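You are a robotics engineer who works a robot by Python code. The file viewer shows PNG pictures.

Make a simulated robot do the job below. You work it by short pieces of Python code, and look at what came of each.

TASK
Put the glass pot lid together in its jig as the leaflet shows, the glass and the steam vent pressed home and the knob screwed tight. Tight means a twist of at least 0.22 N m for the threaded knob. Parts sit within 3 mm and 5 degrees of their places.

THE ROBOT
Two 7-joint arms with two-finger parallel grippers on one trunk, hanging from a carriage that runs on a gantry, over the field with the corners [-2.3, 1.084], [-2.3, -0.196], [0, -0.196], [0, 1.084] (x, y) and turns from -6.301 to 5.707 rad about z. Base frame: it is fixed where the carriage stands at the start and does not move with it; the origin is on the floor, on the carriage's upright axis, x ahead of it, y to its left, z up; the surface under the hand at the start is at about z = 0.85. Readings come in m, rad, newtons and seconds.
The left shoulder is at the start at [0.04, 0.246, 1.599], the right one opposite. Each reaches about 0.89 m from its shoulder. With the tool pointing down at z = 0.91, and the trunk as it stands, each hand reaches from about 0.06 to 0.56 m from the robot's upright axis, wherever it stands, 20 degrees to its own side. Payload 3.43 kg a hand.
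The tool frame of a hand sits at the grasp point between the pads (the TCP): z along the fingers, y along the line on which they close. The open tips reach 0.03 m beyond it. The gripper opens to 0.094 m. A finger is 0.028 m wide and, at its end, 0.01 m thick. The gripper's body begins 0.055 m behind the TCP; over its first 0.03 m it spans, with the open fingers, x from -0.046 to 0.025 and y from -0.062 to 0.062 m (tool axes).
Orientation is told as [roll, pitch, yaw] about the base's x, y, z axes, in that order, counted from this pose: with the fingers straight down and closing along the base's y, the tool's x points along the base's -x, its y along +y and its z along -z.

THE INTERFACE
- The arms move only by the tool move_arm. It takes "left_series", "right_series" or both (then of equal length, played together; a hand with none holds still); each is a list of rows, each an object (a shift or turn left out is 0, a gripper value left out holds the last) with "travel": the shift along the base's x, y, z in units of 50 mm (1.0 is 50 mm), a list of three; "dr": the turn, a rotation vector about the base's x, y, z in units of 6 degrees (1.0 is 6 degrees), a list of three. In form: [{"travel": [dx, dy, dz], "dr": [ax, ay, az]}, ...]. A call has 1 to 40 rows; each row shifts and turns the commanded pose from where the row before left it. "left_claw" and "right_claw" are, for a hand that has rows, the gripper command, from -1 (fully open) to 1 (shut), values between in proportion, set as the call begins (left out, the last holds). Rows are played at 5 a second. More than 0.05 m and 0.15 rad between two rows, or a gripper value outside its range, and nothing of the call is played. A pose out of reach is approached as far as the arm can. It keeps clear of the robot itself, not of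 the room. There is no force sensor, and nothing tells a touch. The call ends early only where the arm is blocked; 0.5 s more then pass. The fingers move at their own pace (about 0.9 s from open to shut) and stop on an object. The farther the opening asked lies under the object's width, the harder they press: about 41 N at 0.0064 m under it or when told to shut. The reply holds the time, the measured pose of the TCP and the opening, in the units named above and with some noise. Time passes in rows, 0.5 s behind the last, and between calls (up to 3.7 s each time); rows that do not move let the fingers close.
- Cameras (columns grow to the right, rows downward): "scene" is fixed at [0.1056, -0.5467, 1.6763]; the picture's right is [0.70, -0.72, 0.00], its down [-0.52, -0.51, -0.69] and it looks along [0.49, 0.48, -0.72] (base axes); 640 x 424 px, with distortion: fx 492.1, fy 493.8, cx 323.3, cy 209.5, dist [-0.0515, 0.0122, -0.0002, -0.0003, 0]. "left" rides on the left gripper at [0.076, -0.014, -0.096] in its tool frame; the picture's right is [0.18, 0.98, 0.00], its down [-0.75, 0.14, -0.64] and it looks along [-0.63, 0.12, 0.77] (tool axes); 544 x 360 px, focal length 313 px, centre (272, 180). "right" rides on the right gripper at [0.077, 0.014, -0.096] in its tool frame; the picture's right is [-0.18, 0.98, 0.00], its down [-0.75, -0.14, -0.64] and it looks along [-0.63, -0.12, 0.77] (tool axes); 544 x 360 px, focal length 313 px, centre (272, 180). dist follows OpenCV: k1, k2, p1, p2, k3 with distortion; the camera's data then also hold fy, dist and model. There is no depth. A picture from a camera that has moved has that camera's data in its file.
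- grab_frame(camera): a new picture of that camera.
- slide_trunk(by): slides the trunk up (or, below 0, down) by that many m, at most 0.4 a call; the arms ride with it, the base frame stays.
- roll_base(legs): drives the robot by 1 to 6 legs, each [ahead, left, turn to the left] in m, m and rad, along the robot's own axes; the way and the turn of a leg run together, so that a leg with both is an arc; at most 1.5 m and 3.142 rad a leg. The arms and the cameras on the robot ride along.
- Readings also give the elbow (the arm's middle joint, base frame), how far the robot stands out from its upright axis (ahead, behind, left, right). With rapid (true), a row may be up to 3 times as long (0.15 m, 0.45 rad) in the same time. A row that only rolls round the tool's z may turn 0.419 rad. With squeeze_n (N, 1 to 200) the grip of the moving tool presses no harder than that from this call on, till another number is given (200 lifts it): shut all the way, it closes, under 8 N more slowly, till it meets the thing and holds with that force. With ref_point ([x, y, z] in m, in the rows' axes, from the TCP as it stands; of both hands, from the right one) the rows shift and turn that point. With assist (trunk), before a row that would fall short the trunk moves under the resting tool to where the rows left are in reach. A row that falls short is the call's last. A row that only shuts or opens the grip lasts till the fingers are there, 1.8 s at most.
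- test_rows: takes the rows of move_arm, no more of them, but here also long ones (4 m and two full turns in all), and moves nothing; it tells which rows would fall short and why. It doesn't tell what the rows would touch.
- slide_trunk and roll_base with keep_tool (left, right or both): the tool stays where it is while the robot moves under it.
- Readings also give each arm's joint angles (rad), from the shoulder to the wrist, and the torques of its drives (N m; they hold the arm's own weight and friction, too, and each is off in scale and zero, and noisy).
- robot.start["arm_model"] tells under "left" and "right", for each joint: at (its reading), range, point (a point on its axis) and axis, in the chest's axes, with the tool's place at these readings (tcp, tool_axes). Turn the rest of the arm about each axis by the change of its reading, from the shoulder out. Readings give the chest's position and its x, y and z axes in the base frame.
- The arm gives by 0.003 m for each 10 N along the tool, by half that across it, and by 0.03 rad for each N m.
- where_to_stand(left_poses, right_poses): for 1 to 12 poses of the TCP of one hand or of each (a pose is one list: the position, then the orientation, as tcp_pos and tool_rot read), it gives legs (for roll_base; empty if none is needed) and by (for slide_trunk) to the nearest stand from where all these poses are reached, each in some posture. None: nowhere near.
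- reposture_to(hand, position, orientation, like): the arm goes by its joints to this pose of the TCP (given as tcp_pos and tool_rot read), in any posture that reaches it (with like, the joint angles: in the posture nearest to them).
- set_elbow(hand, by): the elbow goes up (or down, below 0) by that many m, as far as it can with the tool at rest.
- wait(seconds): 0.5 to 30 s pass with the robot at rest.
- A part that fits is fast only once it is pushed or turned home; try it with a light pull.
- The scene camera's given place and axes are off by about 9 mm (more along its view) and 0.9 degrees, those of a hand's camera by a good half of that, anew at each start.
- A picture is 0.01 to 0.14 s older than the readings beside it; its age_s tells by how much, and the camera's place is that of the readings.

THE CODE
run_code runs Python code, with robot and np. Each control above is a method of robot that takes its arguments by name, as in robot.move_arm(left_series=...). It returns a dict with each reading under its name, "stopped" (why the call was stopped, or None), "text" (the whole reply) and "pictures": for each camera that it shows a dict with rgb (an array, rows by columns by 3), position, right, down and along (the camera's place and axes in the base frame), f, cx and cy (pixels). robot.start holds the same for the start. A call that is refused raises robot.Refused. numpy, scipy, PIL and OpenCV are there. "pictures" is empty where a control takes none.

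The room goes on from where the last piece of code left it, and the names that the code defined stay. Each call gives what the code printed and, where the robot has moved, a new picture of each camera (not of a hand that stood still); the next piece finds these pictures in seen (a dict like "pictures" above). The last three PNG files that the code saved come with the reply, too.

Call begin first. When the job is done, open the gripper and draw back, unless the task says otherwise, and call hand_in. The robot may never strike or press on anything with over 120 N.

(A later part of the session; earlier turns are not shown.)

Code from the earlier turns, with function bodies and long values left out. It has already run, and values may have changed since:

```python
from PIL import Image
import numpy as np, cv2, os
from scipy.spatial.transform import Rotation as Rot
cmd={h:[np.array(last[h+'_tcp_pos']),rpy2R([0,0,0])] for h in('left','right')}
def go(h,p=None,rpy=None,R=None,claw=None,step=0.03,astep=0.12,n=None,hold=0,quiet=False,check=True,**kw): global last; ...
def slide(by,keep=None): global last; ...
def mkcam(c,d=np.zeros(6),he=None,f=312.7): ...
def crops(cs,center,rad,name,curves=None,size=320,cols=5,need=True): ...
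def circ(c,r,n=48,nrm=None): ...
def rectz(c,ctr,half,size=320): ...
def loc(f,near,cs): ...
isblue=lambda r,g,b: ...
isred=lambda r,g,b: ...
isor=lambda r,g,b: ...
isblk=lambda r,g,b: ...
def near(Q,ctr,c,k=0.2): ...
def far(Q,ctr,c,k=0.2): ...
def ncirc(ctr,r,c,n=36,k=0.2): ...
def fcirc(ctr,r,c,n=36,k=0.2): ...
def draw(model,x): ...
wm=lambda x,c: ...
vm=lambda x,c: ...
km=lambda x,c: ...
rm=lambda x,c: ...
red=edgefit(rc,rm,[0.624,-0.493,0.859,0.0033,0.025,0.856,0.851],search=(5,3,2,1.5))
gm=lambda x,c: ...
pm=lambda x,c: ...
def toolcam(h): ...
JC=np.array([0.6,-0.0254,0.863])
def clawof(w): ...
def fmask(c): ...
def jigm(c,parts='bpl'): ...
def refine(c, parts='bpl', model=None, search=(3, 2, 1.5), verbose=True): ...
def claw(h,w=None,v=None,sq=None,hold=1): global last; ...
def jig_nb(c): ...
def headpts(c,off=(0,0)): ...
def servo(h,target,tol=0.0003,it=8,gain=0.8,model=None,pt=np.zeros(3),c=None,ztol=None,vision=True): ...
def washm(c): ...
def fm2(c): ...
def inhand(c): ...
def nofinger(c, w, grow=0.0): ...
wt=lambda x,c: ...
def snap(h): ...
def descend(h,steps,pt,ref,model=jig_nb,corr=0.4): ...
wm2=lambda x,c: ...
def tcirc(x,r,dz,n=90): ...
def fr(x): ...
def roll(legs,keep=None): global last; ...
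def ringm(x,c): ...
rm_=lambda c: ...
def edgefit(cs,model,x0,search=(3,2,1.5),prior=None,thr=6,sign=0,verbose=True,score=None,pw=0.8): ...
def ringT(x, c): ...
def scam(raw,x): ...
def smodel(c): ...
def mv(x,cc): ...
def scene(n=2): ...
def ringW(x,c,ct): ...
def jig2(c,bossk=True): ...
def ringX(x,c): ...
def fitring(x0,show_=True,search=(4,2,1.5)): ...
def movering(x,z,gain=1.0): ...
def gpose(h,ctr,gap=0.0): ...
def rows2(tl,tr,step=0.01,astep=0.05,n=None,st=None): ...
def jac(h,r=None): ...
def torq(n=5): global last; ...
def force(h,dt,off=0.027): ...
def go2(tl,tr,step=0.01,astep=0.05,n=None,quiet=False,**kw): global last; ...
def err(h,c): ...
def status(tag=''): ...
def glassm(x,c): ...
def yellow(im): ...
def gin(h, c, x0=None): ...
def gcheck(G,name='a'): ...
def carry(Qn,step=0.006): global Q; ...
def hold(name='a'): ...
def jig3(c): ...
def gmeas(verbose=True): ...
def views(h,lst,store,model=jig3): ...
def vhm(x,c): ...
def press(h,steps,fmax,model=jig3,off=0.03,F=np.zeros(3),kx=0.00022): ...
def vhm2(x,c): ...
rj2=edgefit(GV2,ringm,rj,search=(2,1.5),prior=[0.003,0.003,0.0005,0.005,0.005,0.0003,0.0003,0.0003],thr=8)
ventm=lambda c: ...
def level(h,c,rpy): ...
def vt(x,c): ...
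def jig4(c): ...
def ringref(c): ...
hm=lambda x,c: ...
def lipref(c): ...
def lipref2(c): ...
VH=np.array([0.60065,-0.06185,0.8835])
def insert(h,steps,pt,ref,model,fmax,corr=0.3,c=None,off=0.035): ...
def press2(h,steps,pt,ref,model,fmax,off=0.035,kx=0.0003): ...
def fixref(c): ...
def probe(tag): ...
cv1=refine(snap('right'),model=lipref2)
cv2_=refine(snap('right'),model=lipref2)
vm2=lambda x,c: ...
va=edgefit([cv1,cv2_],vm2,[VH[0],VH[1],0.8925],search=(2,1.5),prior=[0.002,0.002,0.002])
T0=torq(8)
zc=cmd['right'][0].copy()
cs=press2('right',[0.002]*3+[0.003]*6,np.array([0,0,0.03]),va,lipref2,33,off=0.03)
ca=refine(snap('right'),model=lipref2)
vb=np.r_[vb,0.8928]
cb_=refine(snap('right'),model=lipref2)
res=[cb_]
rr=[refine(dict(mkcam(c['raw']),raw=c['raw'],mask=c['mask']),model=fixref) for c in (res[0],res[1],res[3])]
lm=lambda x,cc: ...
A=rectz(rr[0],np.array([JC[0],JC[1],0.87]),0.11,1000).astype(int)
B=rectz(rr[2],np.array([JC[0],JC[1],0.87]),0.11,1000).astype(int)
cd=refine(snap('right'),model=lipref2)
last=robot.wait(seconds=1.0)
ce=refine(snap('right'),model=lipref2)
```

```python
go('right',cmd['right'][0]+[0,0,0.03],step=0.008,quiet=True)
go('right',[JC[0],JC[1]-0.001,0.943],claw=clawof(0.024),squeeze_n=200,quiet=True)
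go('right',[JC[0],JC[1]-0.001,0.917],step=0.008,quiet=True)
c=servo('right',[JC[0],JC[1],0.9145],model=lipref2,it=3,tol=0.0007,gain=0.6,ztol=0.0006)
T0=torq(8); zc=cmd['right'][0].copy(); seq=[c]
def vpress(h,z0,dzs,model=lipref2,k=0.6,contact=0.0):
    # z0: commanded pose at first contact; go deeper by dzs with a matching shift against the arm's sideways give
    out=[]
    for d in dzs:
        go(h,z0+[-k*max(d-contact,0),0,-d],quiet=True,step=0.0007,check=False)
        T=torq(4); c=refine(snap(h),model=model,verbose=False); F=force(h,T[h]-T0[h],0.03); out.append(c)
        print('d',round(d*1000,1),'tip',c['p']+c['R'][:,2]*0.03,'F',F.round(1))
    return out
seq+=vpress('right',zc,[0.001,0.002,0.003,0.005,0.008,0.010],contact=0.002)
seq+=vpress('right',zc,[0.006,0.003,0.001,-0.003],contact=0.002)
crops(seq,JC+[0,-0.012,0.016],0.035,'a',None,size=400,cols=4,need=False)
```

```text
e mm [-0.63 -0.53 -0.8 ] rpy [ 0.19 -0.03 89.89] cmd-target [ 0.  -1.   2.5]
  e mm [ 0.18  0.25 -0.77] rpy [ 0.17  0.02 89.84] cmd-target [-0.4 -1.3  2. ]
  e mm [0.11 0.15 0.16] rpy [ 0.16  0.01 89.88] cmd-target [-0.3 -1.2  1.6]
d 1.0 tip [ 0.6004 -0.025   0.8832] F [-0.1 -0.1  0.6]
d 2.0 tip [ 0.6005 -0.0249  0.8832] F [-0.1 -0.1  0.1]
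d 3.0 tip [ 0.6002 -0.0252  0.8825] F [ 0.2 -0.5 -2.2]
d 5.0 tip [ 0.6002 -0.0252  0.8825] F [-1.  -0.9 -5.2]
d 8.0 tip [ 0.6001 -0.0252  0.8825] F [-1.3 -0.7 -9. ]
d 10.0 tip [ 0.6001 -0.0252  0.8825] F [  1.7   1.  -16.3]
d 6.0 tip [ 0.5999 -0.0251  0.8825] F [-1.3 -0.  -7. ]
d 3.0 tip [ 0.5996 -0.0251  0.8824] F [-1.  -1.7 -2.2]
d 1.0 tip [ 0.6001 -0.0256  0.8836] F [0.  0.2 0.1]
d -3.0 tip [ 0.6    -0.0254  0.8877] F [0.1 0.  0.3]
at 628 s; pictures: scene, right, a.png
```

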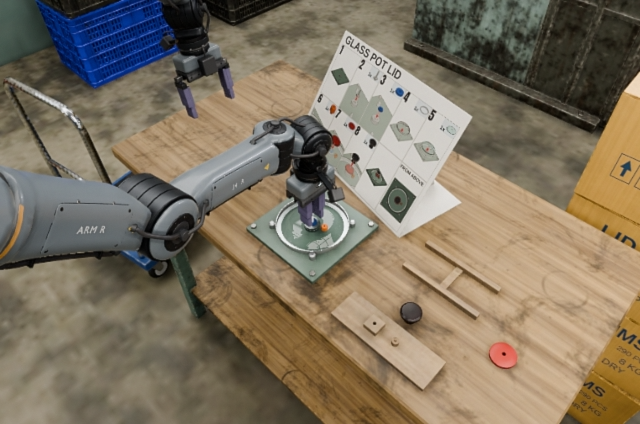

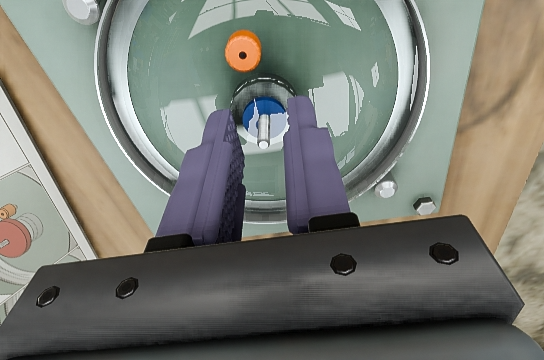

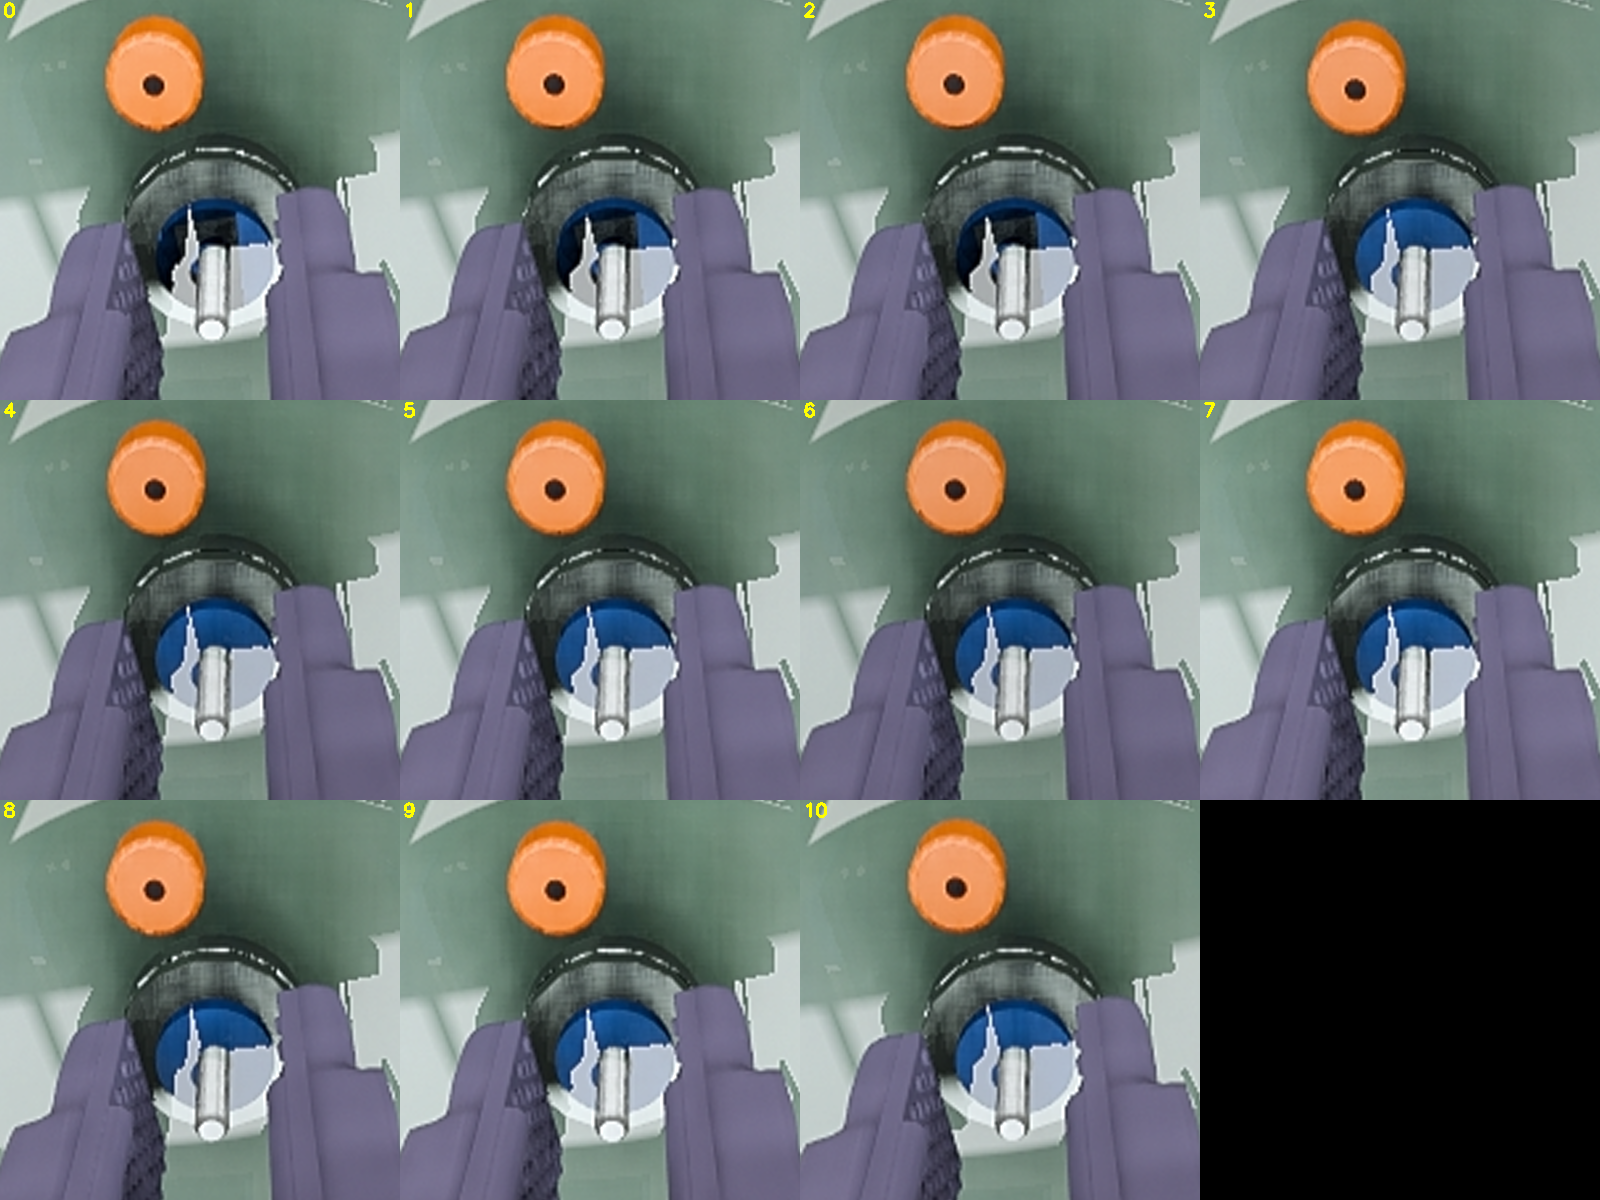

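```python
def overvent(z):
    global vb
    go('right',cmd['right'][0]*[1,1,0]+[0,0,0.944],step=0.01,quiet=True)
    go('right',[VH[0]-0.0004,VH[1]-0.001,0.944],quiet=True)
    go('right',[VH[0]-0.0004,VH[1]-0.001,0.931],step=0.006,quiet=True)
    ca=refine(snap('right'),model=lipref2,verbose=False)
    vb=np.r_[edgefit([ca],lambda x,c:vm2([x[0],x[1],0.8928],c),va[:2],search=(3,2,1.5)),0.8928]
    go('right',cmd['right'][0]+[vb[0]-ca['p'][0],vb[1]-ca['p'][1],z-ca['p'][2]],step=0.004,quiet=True)
    return servo('right',[vb[0],vb[1],z-0.027],model=lipref2,pt=np.array([0,0,0.027]),tol=0.00035,it=5,gain=0.5,ztol=0.001)
c=overvent(0.9155); seq=[c]
T0=torq(8)
claw('right',0.018); claw('right',v=1,sq=5); last=robot.wait(seconds=1.5); claw('right',v=1,sq=25)
zc=cmd['right'][0].copy()
seq+=vpress('right',zc,[0,-0.0008,-0.0016,-0.0024,-0.0032,-0.0046])
rr=[refine(dict(mkcam(c['raw']),raw=c['raw'],mask=c['mask']),model=fixref,verbose=False) for c in seq]
for c in rr: edgefit([c],lm,[0,0,0],search=(4,2,1.5),thr=8,prior=[0.005,0.05,0.001])
crops(rr,JC+[0,-0.025,0.016],0.045,'a',None,size=400,cols=4,need=False)
```

```text
fit [ 0.6009 -0.0619] n 42 med 0.13
  e mm [-0.34  0.98  0.59] rpy [ 0.13 -0.05 89.91] cmd-target [-0.3 -2.1  0.5]
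  e mm [ 0.38  0.19 -0.3 ] rpy [ 0.12  0.02 89.88] cmd-target [-0.5 -1.6  0.8]
  e mm [ 0.37  0.19 -0.38] rpy [ 0.12  0.02 89.88] cmd-target [-0.3 -1.5  0.6]
  e mm [0.31 0.16 0.58] rpy [ 0.15  0.02 89.87] cmd-target [-0.1 -1.4  0.4]
right width 0.0182
right width 0.0133
right width 0.0128
d 0 tip [ 0.6009 -0.0621  0.8849] F [-0.1 -0.2  0. ]
d -0.8 tip [ 0.6011 -0.0621  0.8852] F [-0.1 -0.3  2.4]
d -1.6 tip [ 0.6011 -0.0621  0.8852] F [-0.1 -0.3  2.2]
d -2.4 tip [ 0.6011 -0.062   0.8874] F [ 0.   0.  -0.3]
d -3.2 tip [ 0.6011 -0.062   0.8884] F [-0.  -0.1  0.2]
d -4.6 tip [ 0.6011 -0.062   0.8895] F [-0.1 -0.1  0. ]
fit [-0.0004  0.0011 -0.0005] n 94 med 0.12
fit [-0.0003  0.0146 -0.0003] n 109 med 0.24
fit [ 0.0001 -0.0006 -0.0005] n 109 med 0.07
fit [ 0.0001 -0.0005 -0.0006] n 109 med 0.08
fit [-0.0002  0.0027 -0.0006] n 109 med 0.08
fit [-0.0002  0.0046 -0.0006] n 108 med 0.09
fit [ 0.0001  0.0043 -0.0006] n 108 med 0.09
at 658 s; pictures: scene, right, a.png
```

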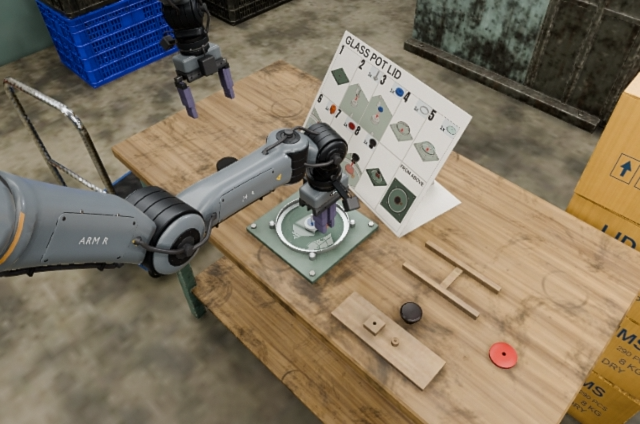

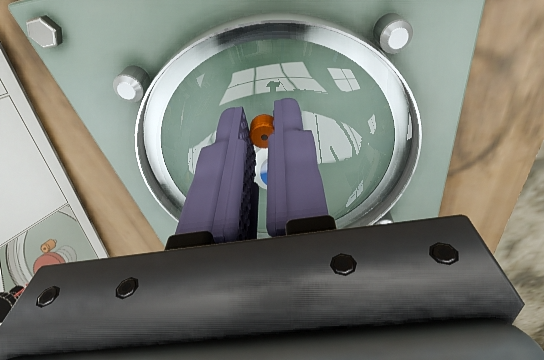

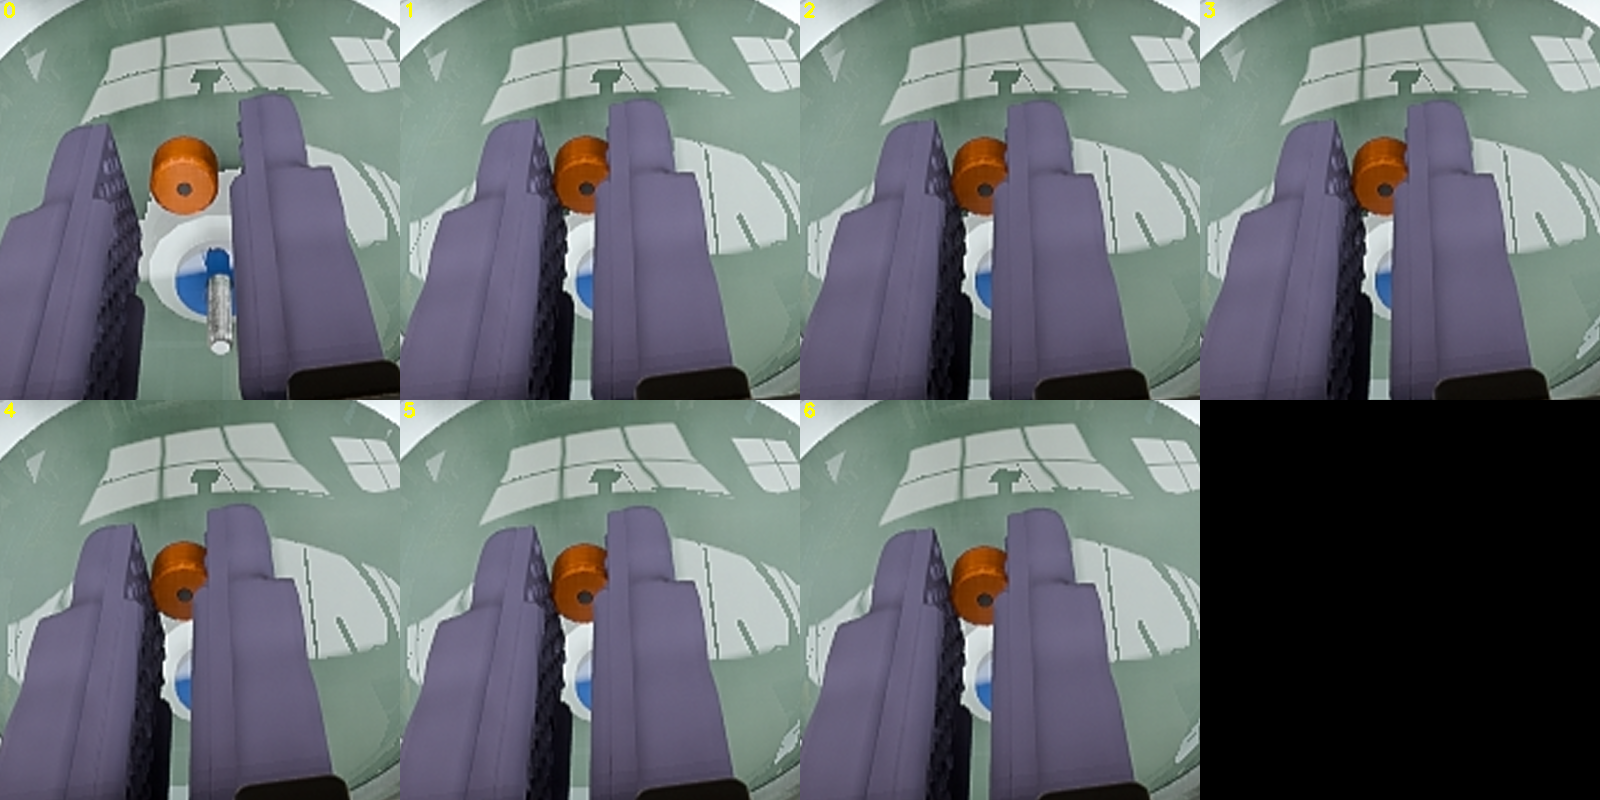

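```python
seq=vpress('right',zc,[-0.002,-0.0005,0.0008,0.002,0.004,0.0065],contact=0.0005)
seq+=vpress('right',zc,[0.003,0.0008],contact=0.0005)
claw('right',0.026,sq=25)
c=refine(snap('right'),model=lipref2); seq.append(c)
crops(seq,JC+[0,-0.025,0.016],0.045,'a',None,size=320,cols=5,need=False)
```

```text
d -2.0 tip [ 0.601  -0.0622  0.8865] F [ 0.   0.3 -0.2]
d -0.5 tip [ 0.6011 -0.0621  0.8855] F [-0.   0.1  0.4]
d 0.8 tip [ 0.6012 -0.0622  0.8848] F [ 0.3  0.2 -1.2]
d 2.0 tip [ 0.6009 -0.0621  0.8847] F [-0.7  0.  -3.5]
d 4.0 tip [ 0.601  -0.0622  0.8846] F [ 0.2 -0.6 -7.7]
d 6.5 tip [ 0.6007 -0.062   0.8845] F [ -0.9   0.3 -11.1]
d 3.0 tip [ 0.6009 -0.0621  0.8846] F [ 0.5 -0.4 -4.4]
d 0.8 tip [ 0.6014 -0.0621  0.8847] F [ 0.6  0.2 -3. ]
right width 0.0267
right refine d [-0.19  0.4   0.5   0.09 -0.03 -0.04] tool [ 0.6015 -0.0621  0.9137] [ 0.11 -0.03 89.88] vs cmd [ 0.92  1.24 -1.37]
at 681 s; pictures: scene, right, a.png
```

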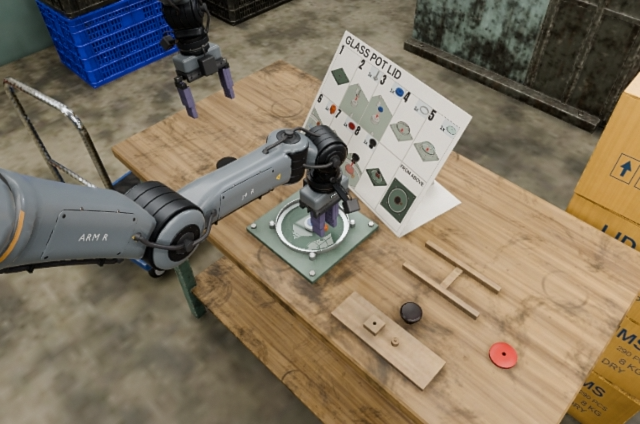

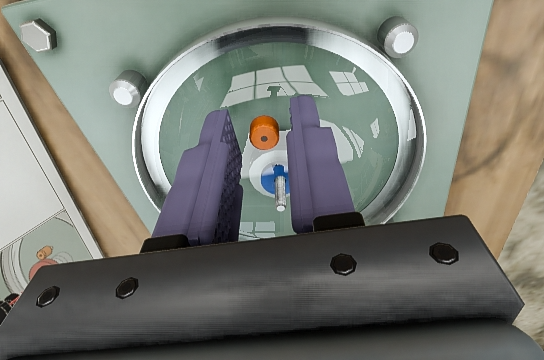

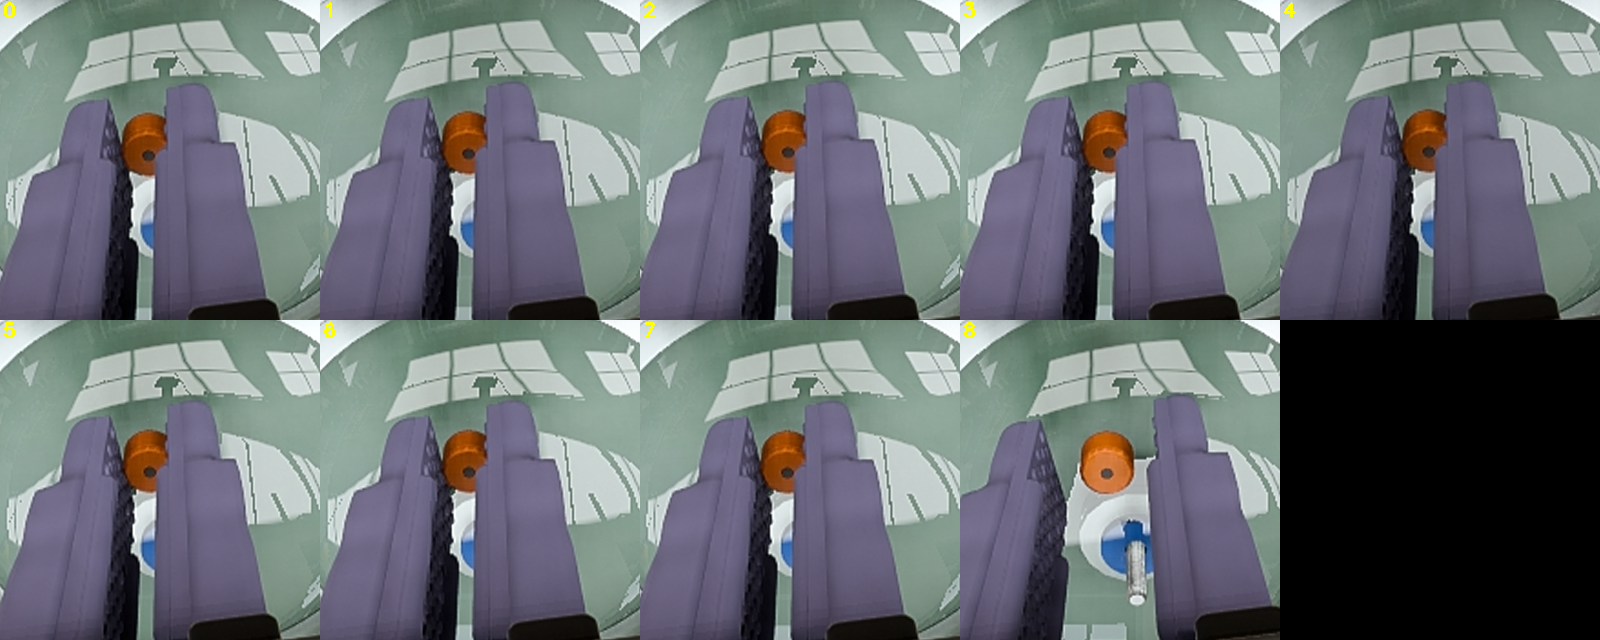

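```python
go('right',cmd['right'][0]+[-0.0003,0,0.0012],quiet=True)
c=refine(snap('right'),model=lipref2); seq=[c]; T0=torq(6)
claw('right',0.018); claw('right',v=1,sq=1.5); last=robot.wait(seconds=2.5); print(last['right_grip_width'])
zc=cmd['right'][0].copy()
seq+=vpress('right',zc,[0,-0.001,-0.002,-0.0035,-0.005])
print([c['raw']['w'] for c in seq])
claw('right',0.03,sq=10); last=robot.wait(seconds=1.0)
c=refine(snap('right'),model=lipref2); seq.append(c)
crops(seq,vb+[0,0.008,-0.003],0.025,'a',draw(vm2,vb),size=400,cols=4,need=False)
```

```text
right refine d [-0.2   0.79  0.4   0.23 -0.01 -0.1 ] tool [ 0.6015 -0.0621  0.9146] [ 0.15  0.02 89.95] vs cmd [ 1.23  1.2  -1.67]
right width 0.0179
right width 0.0134
0.0134
d 0 tip [ 0.6012 -0.0617  0.8848] F [-0. -0.  0.]
d -1.0 tip [ 0.6006 -0.0622  0.8859] F [-0.2 -0.3 -0.1]
d -2.0 tip [ 0.6006 -0.0622  0.8869] F [-0.2 -0.3 -0.1]
d -3.5 tip [ 0.6007 -0.0621  0.889 ] F [-0.  -0.3 -0.1]
d -5.0 tip [ 0.6007 -0.0622  0.8899] F [ 0.  -0.2 -0.2]
[0.0267, 0.0134, 0.0134, 0.0134, 0.0134, 0.0134]
right width 0.0296
right refine d [-0.79  0.62  0.42  0.25  0.28 -0.05] tool [ 0.6008 -0.0621  0.9199] [ 0.09  0.01 89.89] vs cmd [ 0.5   1.18 -1.39]
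at 705 s; pictures: scene, right, a.png
```

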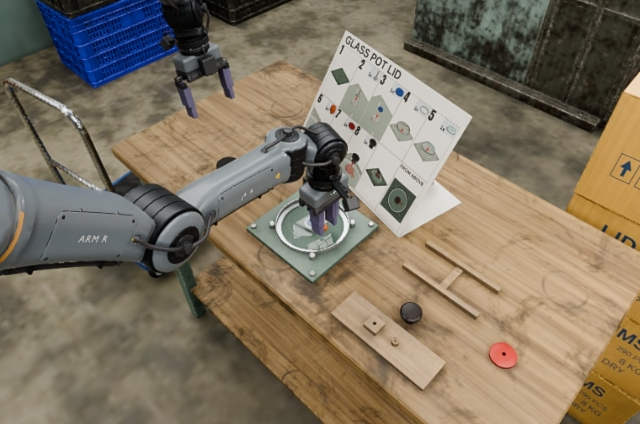

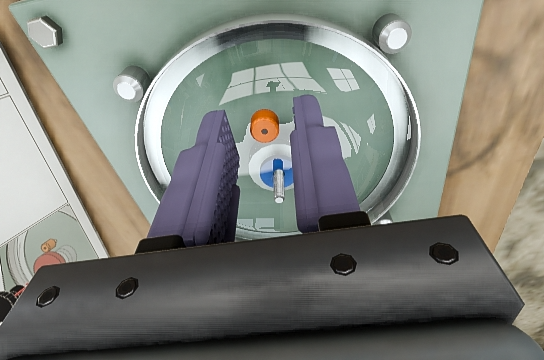

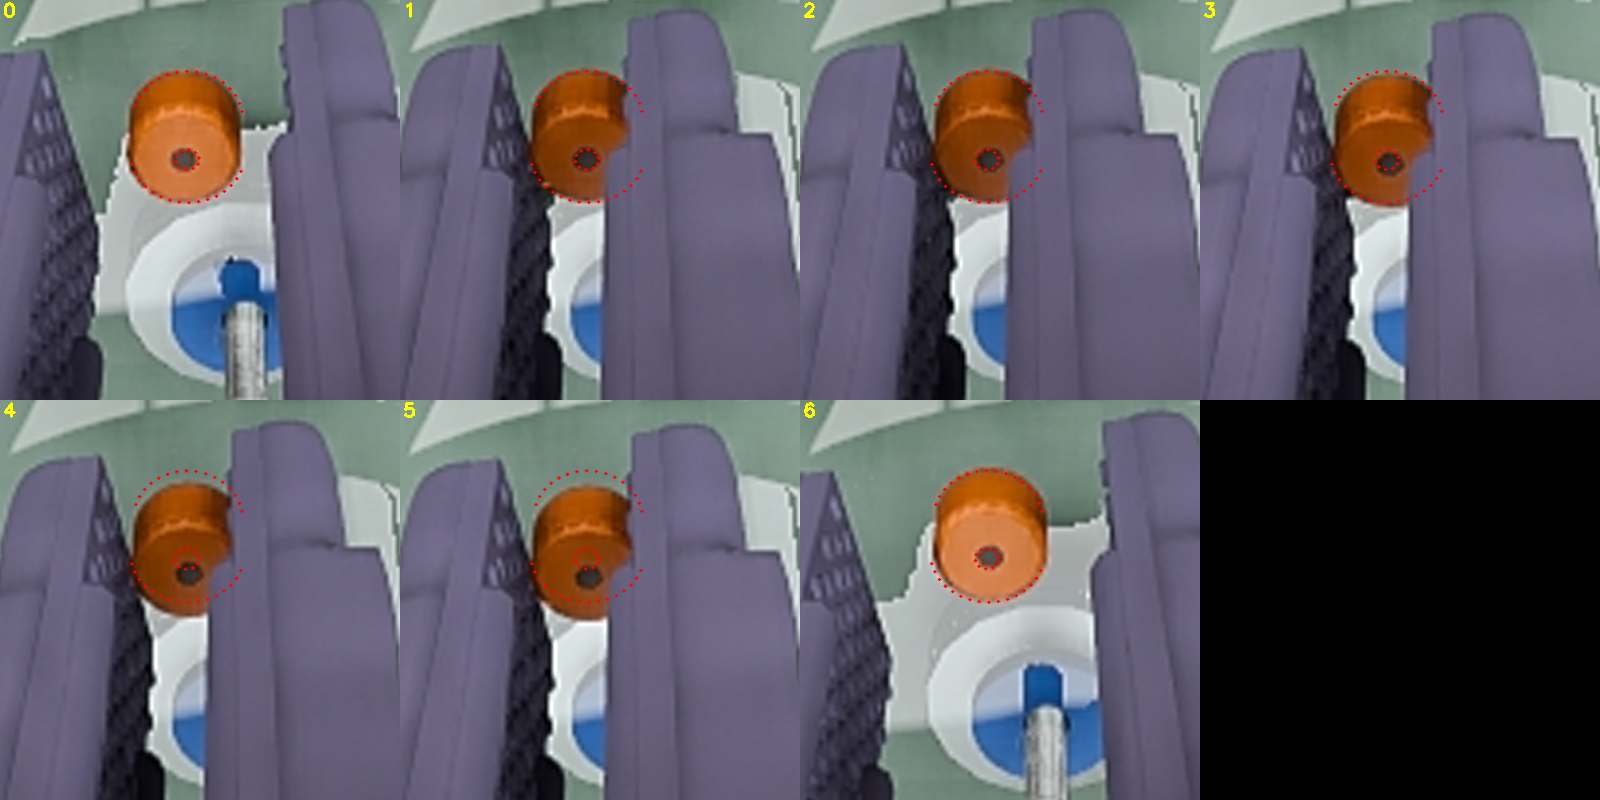

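```python
go('right',cmd['right'][0]*[1,1,0]+[0,0,0.934],step=0.006,quiet=True)
cA=refine(snap('right'),model=lipref2); 
vA=edgefit([cA],lambda x,c:vm2([x[0],x[1],0.8928],c),va[:2],search=(3,2,1.5))
claw('right',v=1,sq=40)
go('right',cmd['right'][0]*[1,1,0]+[0,0,0.9252],step=0.003,quiet=True)
c=servo('right',[vb[0],vb[1],0.9232],model=lipref2,it=3,tol=0.0007,gain=0.6,ztol=0.0005)
T0=torq(8); zc=cmd['right'][0].copy()
seq=vpress('right',zc,[0.001,0.002,0.004,0.006,0.008,0.010,0.012,0.014],contact=0.0015,k=0.6)
```

```text
right refine d [-0.48  0.97 -0.3   0.16  0.22 -0.15] tool [ 0.6009 -0.0617  0.9327] [ 0.15  0.02 89.88] vs cmd [ 0.61  1.62 -1.3 ]
fit [ 0.6005 -0.062 ] n 42 med 0.12
right width 0.0001
  e mm [-0.12 -0.01 -0.98] rpy [ 0.12 -0.01 89.91] cmd-target [-0.6 -1.4  2. ]
  e mm [-0.11 -0.13  0.05] rpy [ 0.11  0.03 89.92] cmd-target [-0.7 -1.5  1.4]
d 1.0 tip [ 0.6009 -0.0618  0.8931] F [ 0.2  0.2 -0.1]
d 2.0 tip [ 0.6008 -0.0619  0.8921] F [ 0.1  0.  -0.3]
d 4.0 tip [ 0.6007 -0.0619  0.8915] F [-1.  -0.1 -4.1]
d 6.0 tip [ 0.6007 -0.0619  0.8914] F [-1.6 -0.1 -7.4]
d 8.0 tip [ 0.6007 -0.0619  0.8914] F [-1.7 -0.9 -9.4]
d 10.0 tip [ 0.6007 -0.0619  0.8913] F [ -2.2  -0.6 -12.9]
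d 12.0 tip [ 0.6008 -0.0618  0.8912] F [  0.    0.9 -19.4]
d 14.0 tip [ 0.6007 -0.0619  0.8913] F [ -1.7   0.6 -20.2]
at 733 s; pictures: scene, right
```

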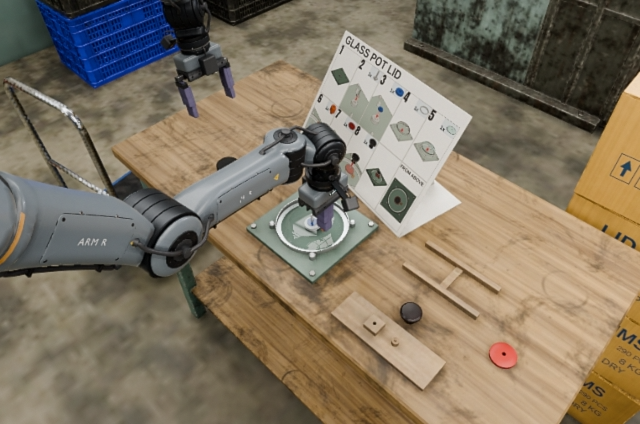

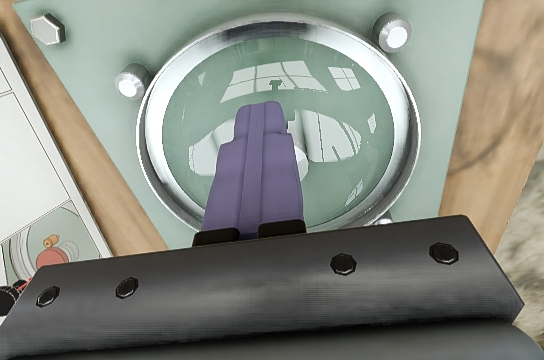

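```python
seq=vpress('right',zc,[0.009,0.005,0.002,-0.001],contact=0.002,k=0.55)
go('right',cmd['right'][0]*[1,1,0]+[0,0,0.934],step=0.004,quiet=True)
claw('right',0.026)
cB=refine(snap('right'),model=lipref2)
vB=edgefit([cB],lambda x,c:vm2([x[0],x[1],0.8928],c),va[:2],search=(3,2,1.5))
print((vA*1000).round(2),(vB*1000).round(2),(vb*1000).round(2))
crops([cA,cB],vb+[0,0.012,-0.003],0.03,'a',draw(vm2,vb),size=700,cols=2,need=False)
```

```text
d 9.0 tip [ 0.6007 -0.0619  0.8914] F [ -0.7  -0.8 -11.4]
d 5.0 tip [ 0.6007 -0.0619  0.8915] F [-1.2 -0.  -4. ]
d 2.0 tip [ 0.6001 -0.0618  0.8926] F [ 0.1 -0.   0.1]
d -1.0 tip [ 0.6005 -0.0615  0.895 ] F [-0.   0.1  0.1]
right width 0.0262
right refine d [ 0.15  0.19  0.85  0.24  0.12 -0.04] tool [ 0.6006 -0.0619  0.9336] [ 0.1   0.01 89.85] vs cmd [ 0.37  1.39 -0.44]
fit [ 0.6007 -0.0619] n 42 med 0.12
[600.49 -61.97] [600.73 -61.86] [600.89 -61.87 892.8 ]
at 749 s; pictures: scene, right, a.png
```

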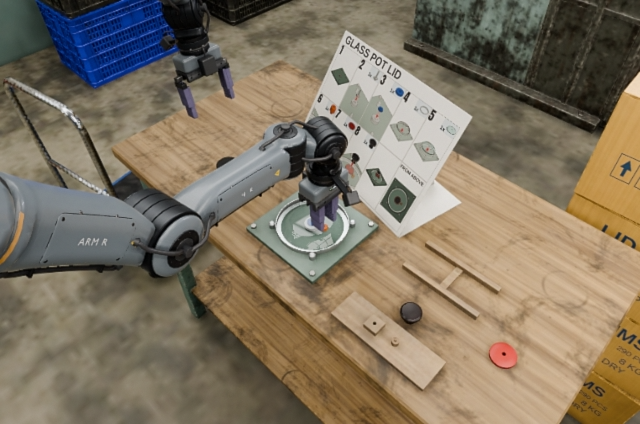

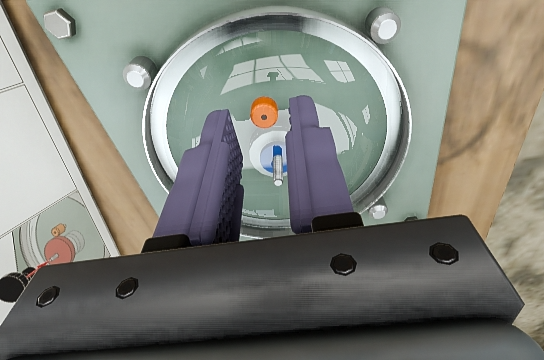

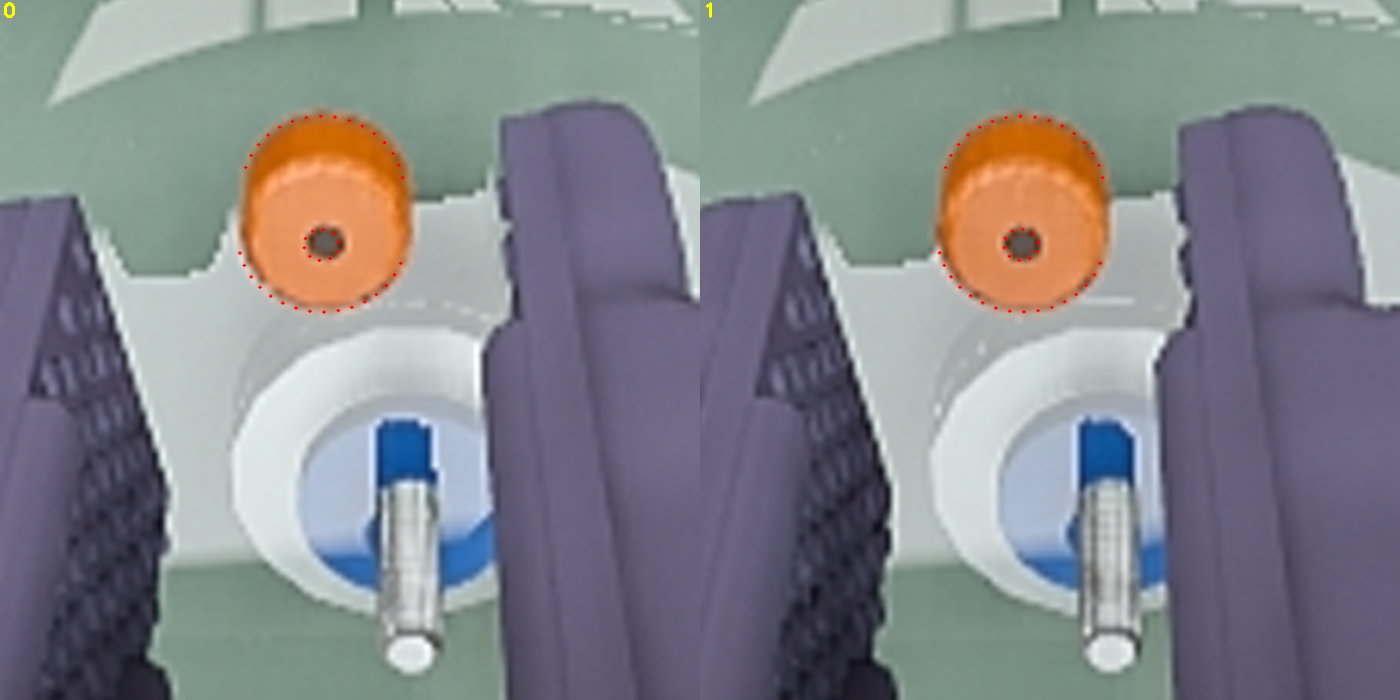

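```python
vb=np.r_[vB,0.8928]
go('right',cmd['right'][0]+[vb[0]-cB['p'][0],vb[1]-cB['p'][1],0.9155-cB['p'][2]],step=0.004,quiet=True)
c=servo('right',[vb[0],vb[1],0.8885],model=lipref2,pt=np.array([0,0,0.027]),tol=0.0002,it=7,gain=0.5,ztol=0.001)
seq=[c]; T0=torq(6)
claw('right',0.017,sq=1.5); last=robot.wait(seconds=2.0); claw('right',v=1,sq=1.5); last=robot.wait(seconds=2.5); print(last['right_grip_width'])
zc=cmd['right'][0].copy()
seq+=vpress('right',zc,[0,-0.001,-0.002,-0.0035,-0.005])
claw('right',0.03,sq=10); last=robot.wait(seconds=1.0)
c=refine(snap('right'),model=lipref2); seq.append(c)
crops(seq,vb+[0,0.008,-0.003],0.025,'a',draw(vm2,vb),size=400,cols=4,need=False)
```

```text
e mm [ 0.12  0.36 -0.13] rpy [ 0.11  0.03 89.89] cmd-target [-0.4 -1.4  0.4]
  e mm [ 0.19  0.4  -0.04] rpy [ 0.11  0.04 89.89] cmd-target [-0.3 -1.2  0.4]
  e mm [-0.51 -0.3  -0.12] rpy [ 0.09 -0.   89.88] cmd-target [-0.2 -1.   0.4]
  e mm [ 0.88 -0.3   0.04] rpy [ 0.05 -0.01 89.92] cmd-target [-0.5 -1.2  0.3]
  e mm [ 0.38 -0.12  0.39] rpy [ 0.05 -0.02 89.92] cmd-target [-0.  -1.3  0.3]
  e mm [ 0.32 -0.04  0.3 ] rpy [ 0.13  0.   89.86] cmd-target [ 0.2 -1.4  0.5]
  e mm [-0.21 -0.03 -0.05] rpy [ 0.15  0.   89.86] cmd-target [ 0.3 -1.4  0.7]
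right width 0.0178
right width 0.0128
0.0134
d 0 tip [ 0.601  -0.0619  0.8855] F [ 0.1  0.1 -0.6]
d -1.0 tip [ 0.6015 -0.062   0.8868] F [ 0.1 -0.4  1.7]
d -2.0 tip [ 0.6013 -0.0619  0.8877] F [-0.2 -0.1  1.5]
d -3.5 tip [ 0.6014 -0.0622  0.8891] F [ 0.  -0.7  1.8]
d -5.0 tip [ 0.6011 -0.0622  0.8903] F [-0.1 -0.3  1.8]
right width 0.0304
right refine d [-0.12  1.1   0.05  0.37  0.58 -0.13] tool [ 0.602  -0.0612  0.921 ] [ 0.1   0.01 89.86] vs cmd [ 0.93  2.03 -0.15]
at 782 s; pictures: scene, right, a.png
```

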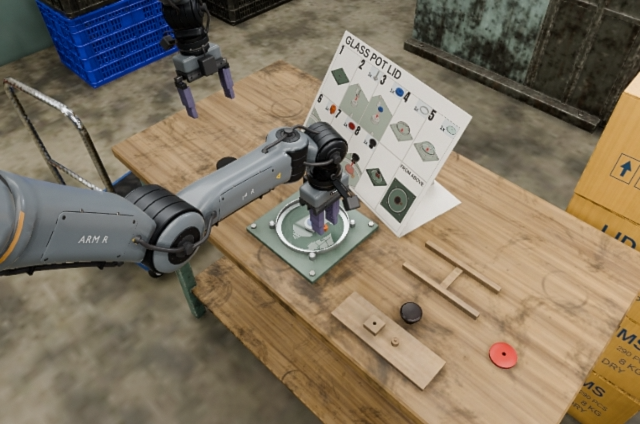

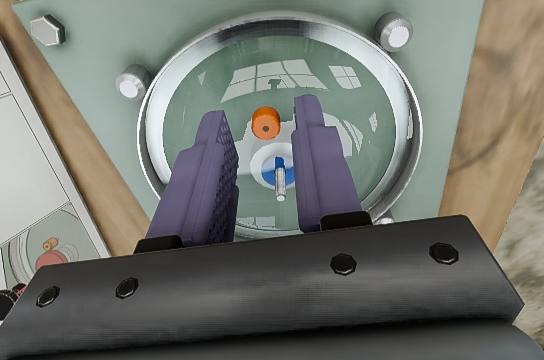

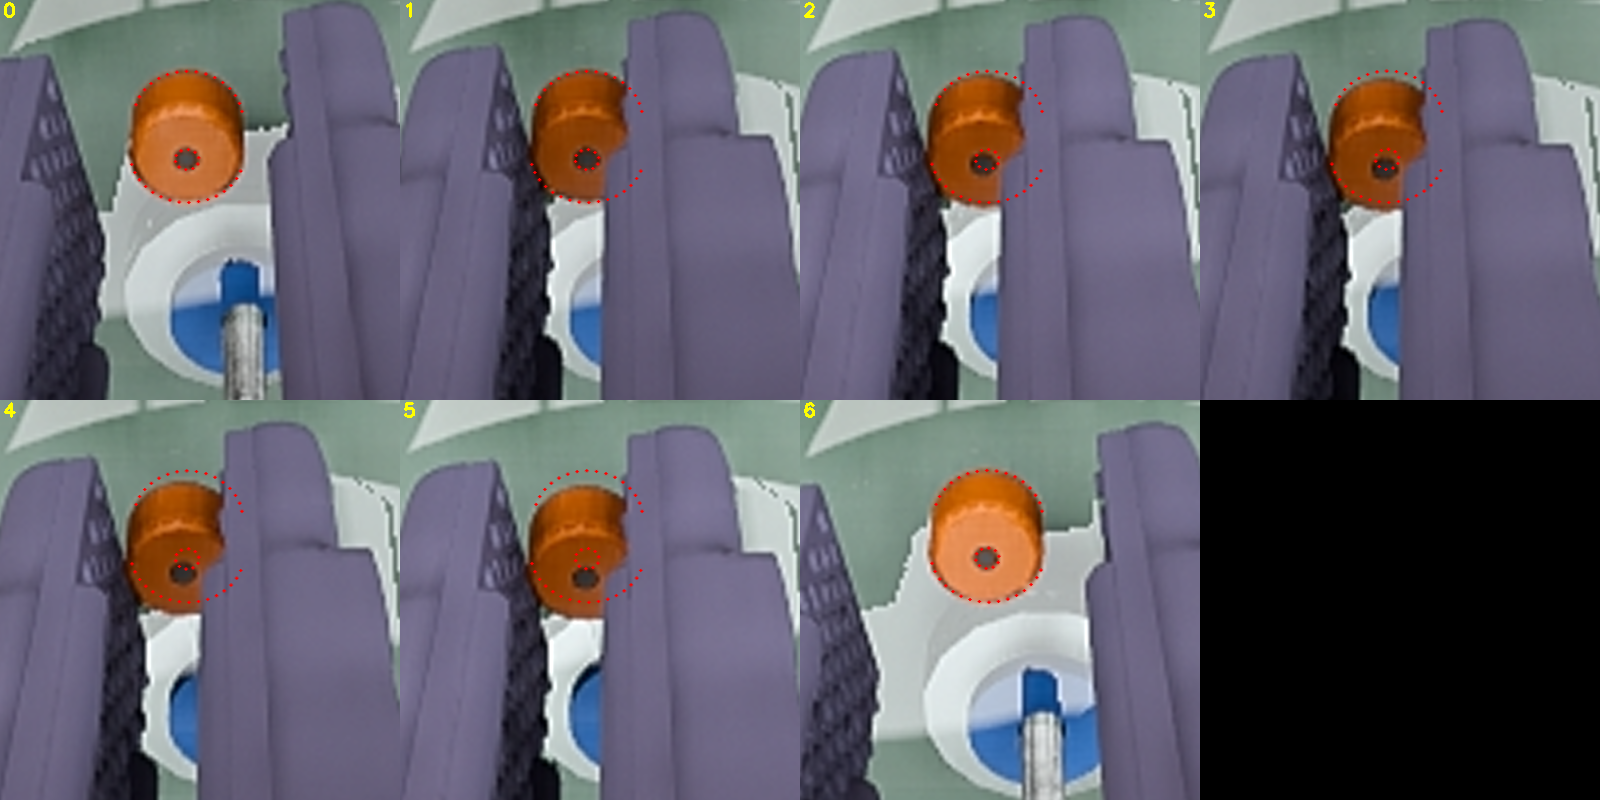

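```python
rr=[refine(dict(mkcam(c['raw']),raw=c['raw'],mask=c['mask']),model=fixref,verbose=False) for c in seq]
lm2=lambda x,cc:[circ([0,0,0.002],0.0697,180)@Rot.from_rotvec([x[1],0,0]).as_matrix().T+[rj2[0]+x[3],rj2[1]+x[2],0.8625+x[0]]]
x=np.zeros(4)
for c in rr: x=edgefit([c],lm2,np.zeros(4),search=(6,4,2,1.5),thr=8,prior=[0.005,0.05,0.001,0.001])
crops([rr[0],rr[5],rr[6]],JC+[0,-0.03,0.01],0.085,'a',lambda c:lipref(c)+[circ([rj2[0],rj2[1],0.8625],0.0805,90)],size=800,cols=2,need=False)
```

```text
fit [ 0.      0.0053 -0.0006 -0.0001] n 91 med 0.08
fit [-0.0001  0.0042 -0.0007 -0.0002] n 109 med 0.1
fit [ 0.0008 -0.0106 -0.0007  0.0002] n 107 med 0.11
fit [ 0.0016 -0.0146 -0.0008 -0.    ] n 105 med 0.1
fit [ 0.0024 -0.0263 -0.0013  0.    ] n 109 med 0.09
fit [ 0.0032 -0.0354 -0.0015 -0.0001] n 106 med 0.13
fit [-0.0002  0.0048 -0.0012 -0.0003] n 93 med 0.09
at 782 s; pictures: a.png
```

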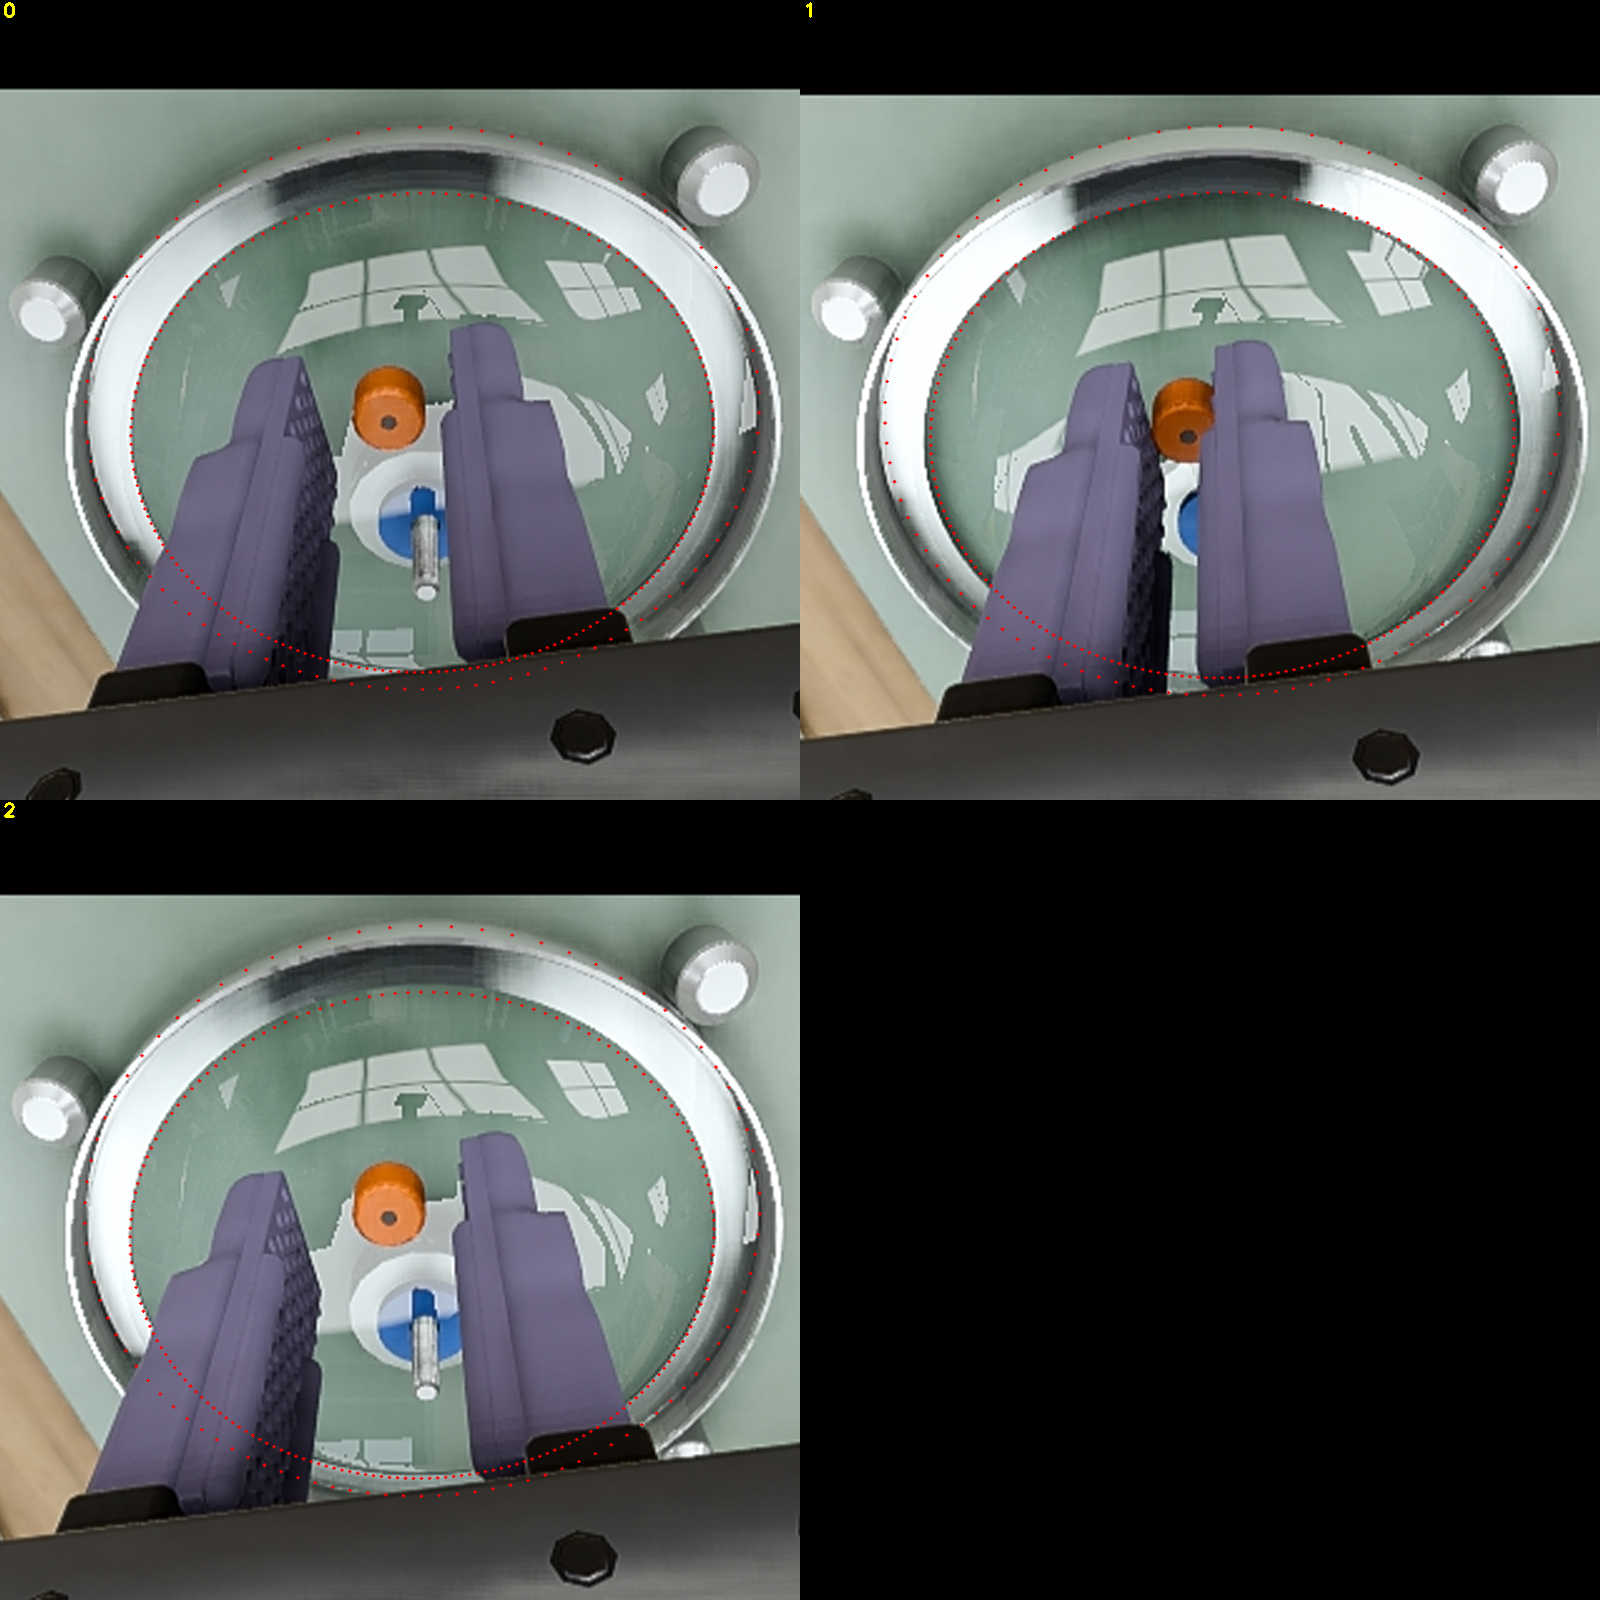

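```python
go('right',cmd['right'][0]*[1,1,0]+[0,0,0.96],step=0.01,claw=clawof(0.07),squeeze_n=200)
go('right',[0.58,-0.18,0.96])
roll([[0,-0.147,0],[0,0,0.35]],'right')
slide(-0.035,'right')
go('right',[red[0],red[1],0.93],[0,0,90])
redm=lambda c:[circ(red[:3],red[3],16),circ([red[0],red[1],0.857],0.025,60)]
c=refine(snap('right'),model=redm)
crops([c],red[:3],0.05,'a',redm(c),size=700,need=False)
```

```text
right t 783.6 pos [ 0.6005 -0.0637  0.9599] rpy° [ 0.   0.  89.9] w 0.0705 err mm [-0.6 -0.4 -0.1] stopped None
right t 784.8 pos [ 0.5795 -0.1794  0.9602] rpy° [ 0.1 -0.1 89.9] w 0.0705 err mm [-0.5  0.6  0.2] stopped None
base [-0.0024, -0.0509, 0.355] chest [-0.0005, -0.0503, 1.4518] None
left [0.4939 0.3465 1.0555] [ -0.2 -10.  -69.9]
right [ 0.58   -0.1783  0.96  ] [ 0.3  0.3 90.1]
chest [-0.0005, -0.0501, 1.4175] None
right t 796.2 pos [ 0.6244 -0.4922  0.9314] rpy° [ 0.1 -0.4 90. ] w 0.0705 err mm [-1.  -0.3  1.4] stopped None
right refine d [-0.07 -0.41  0.01 -0.1   0.02 -0.  ] tool [ 0.6249 -0.4928  0.9301] [-0.06 -0.35 90.01] vs cmd [-0.49 -0.92  0.1 ]
at 797 s; pictures: scene, right, left, a.png
```

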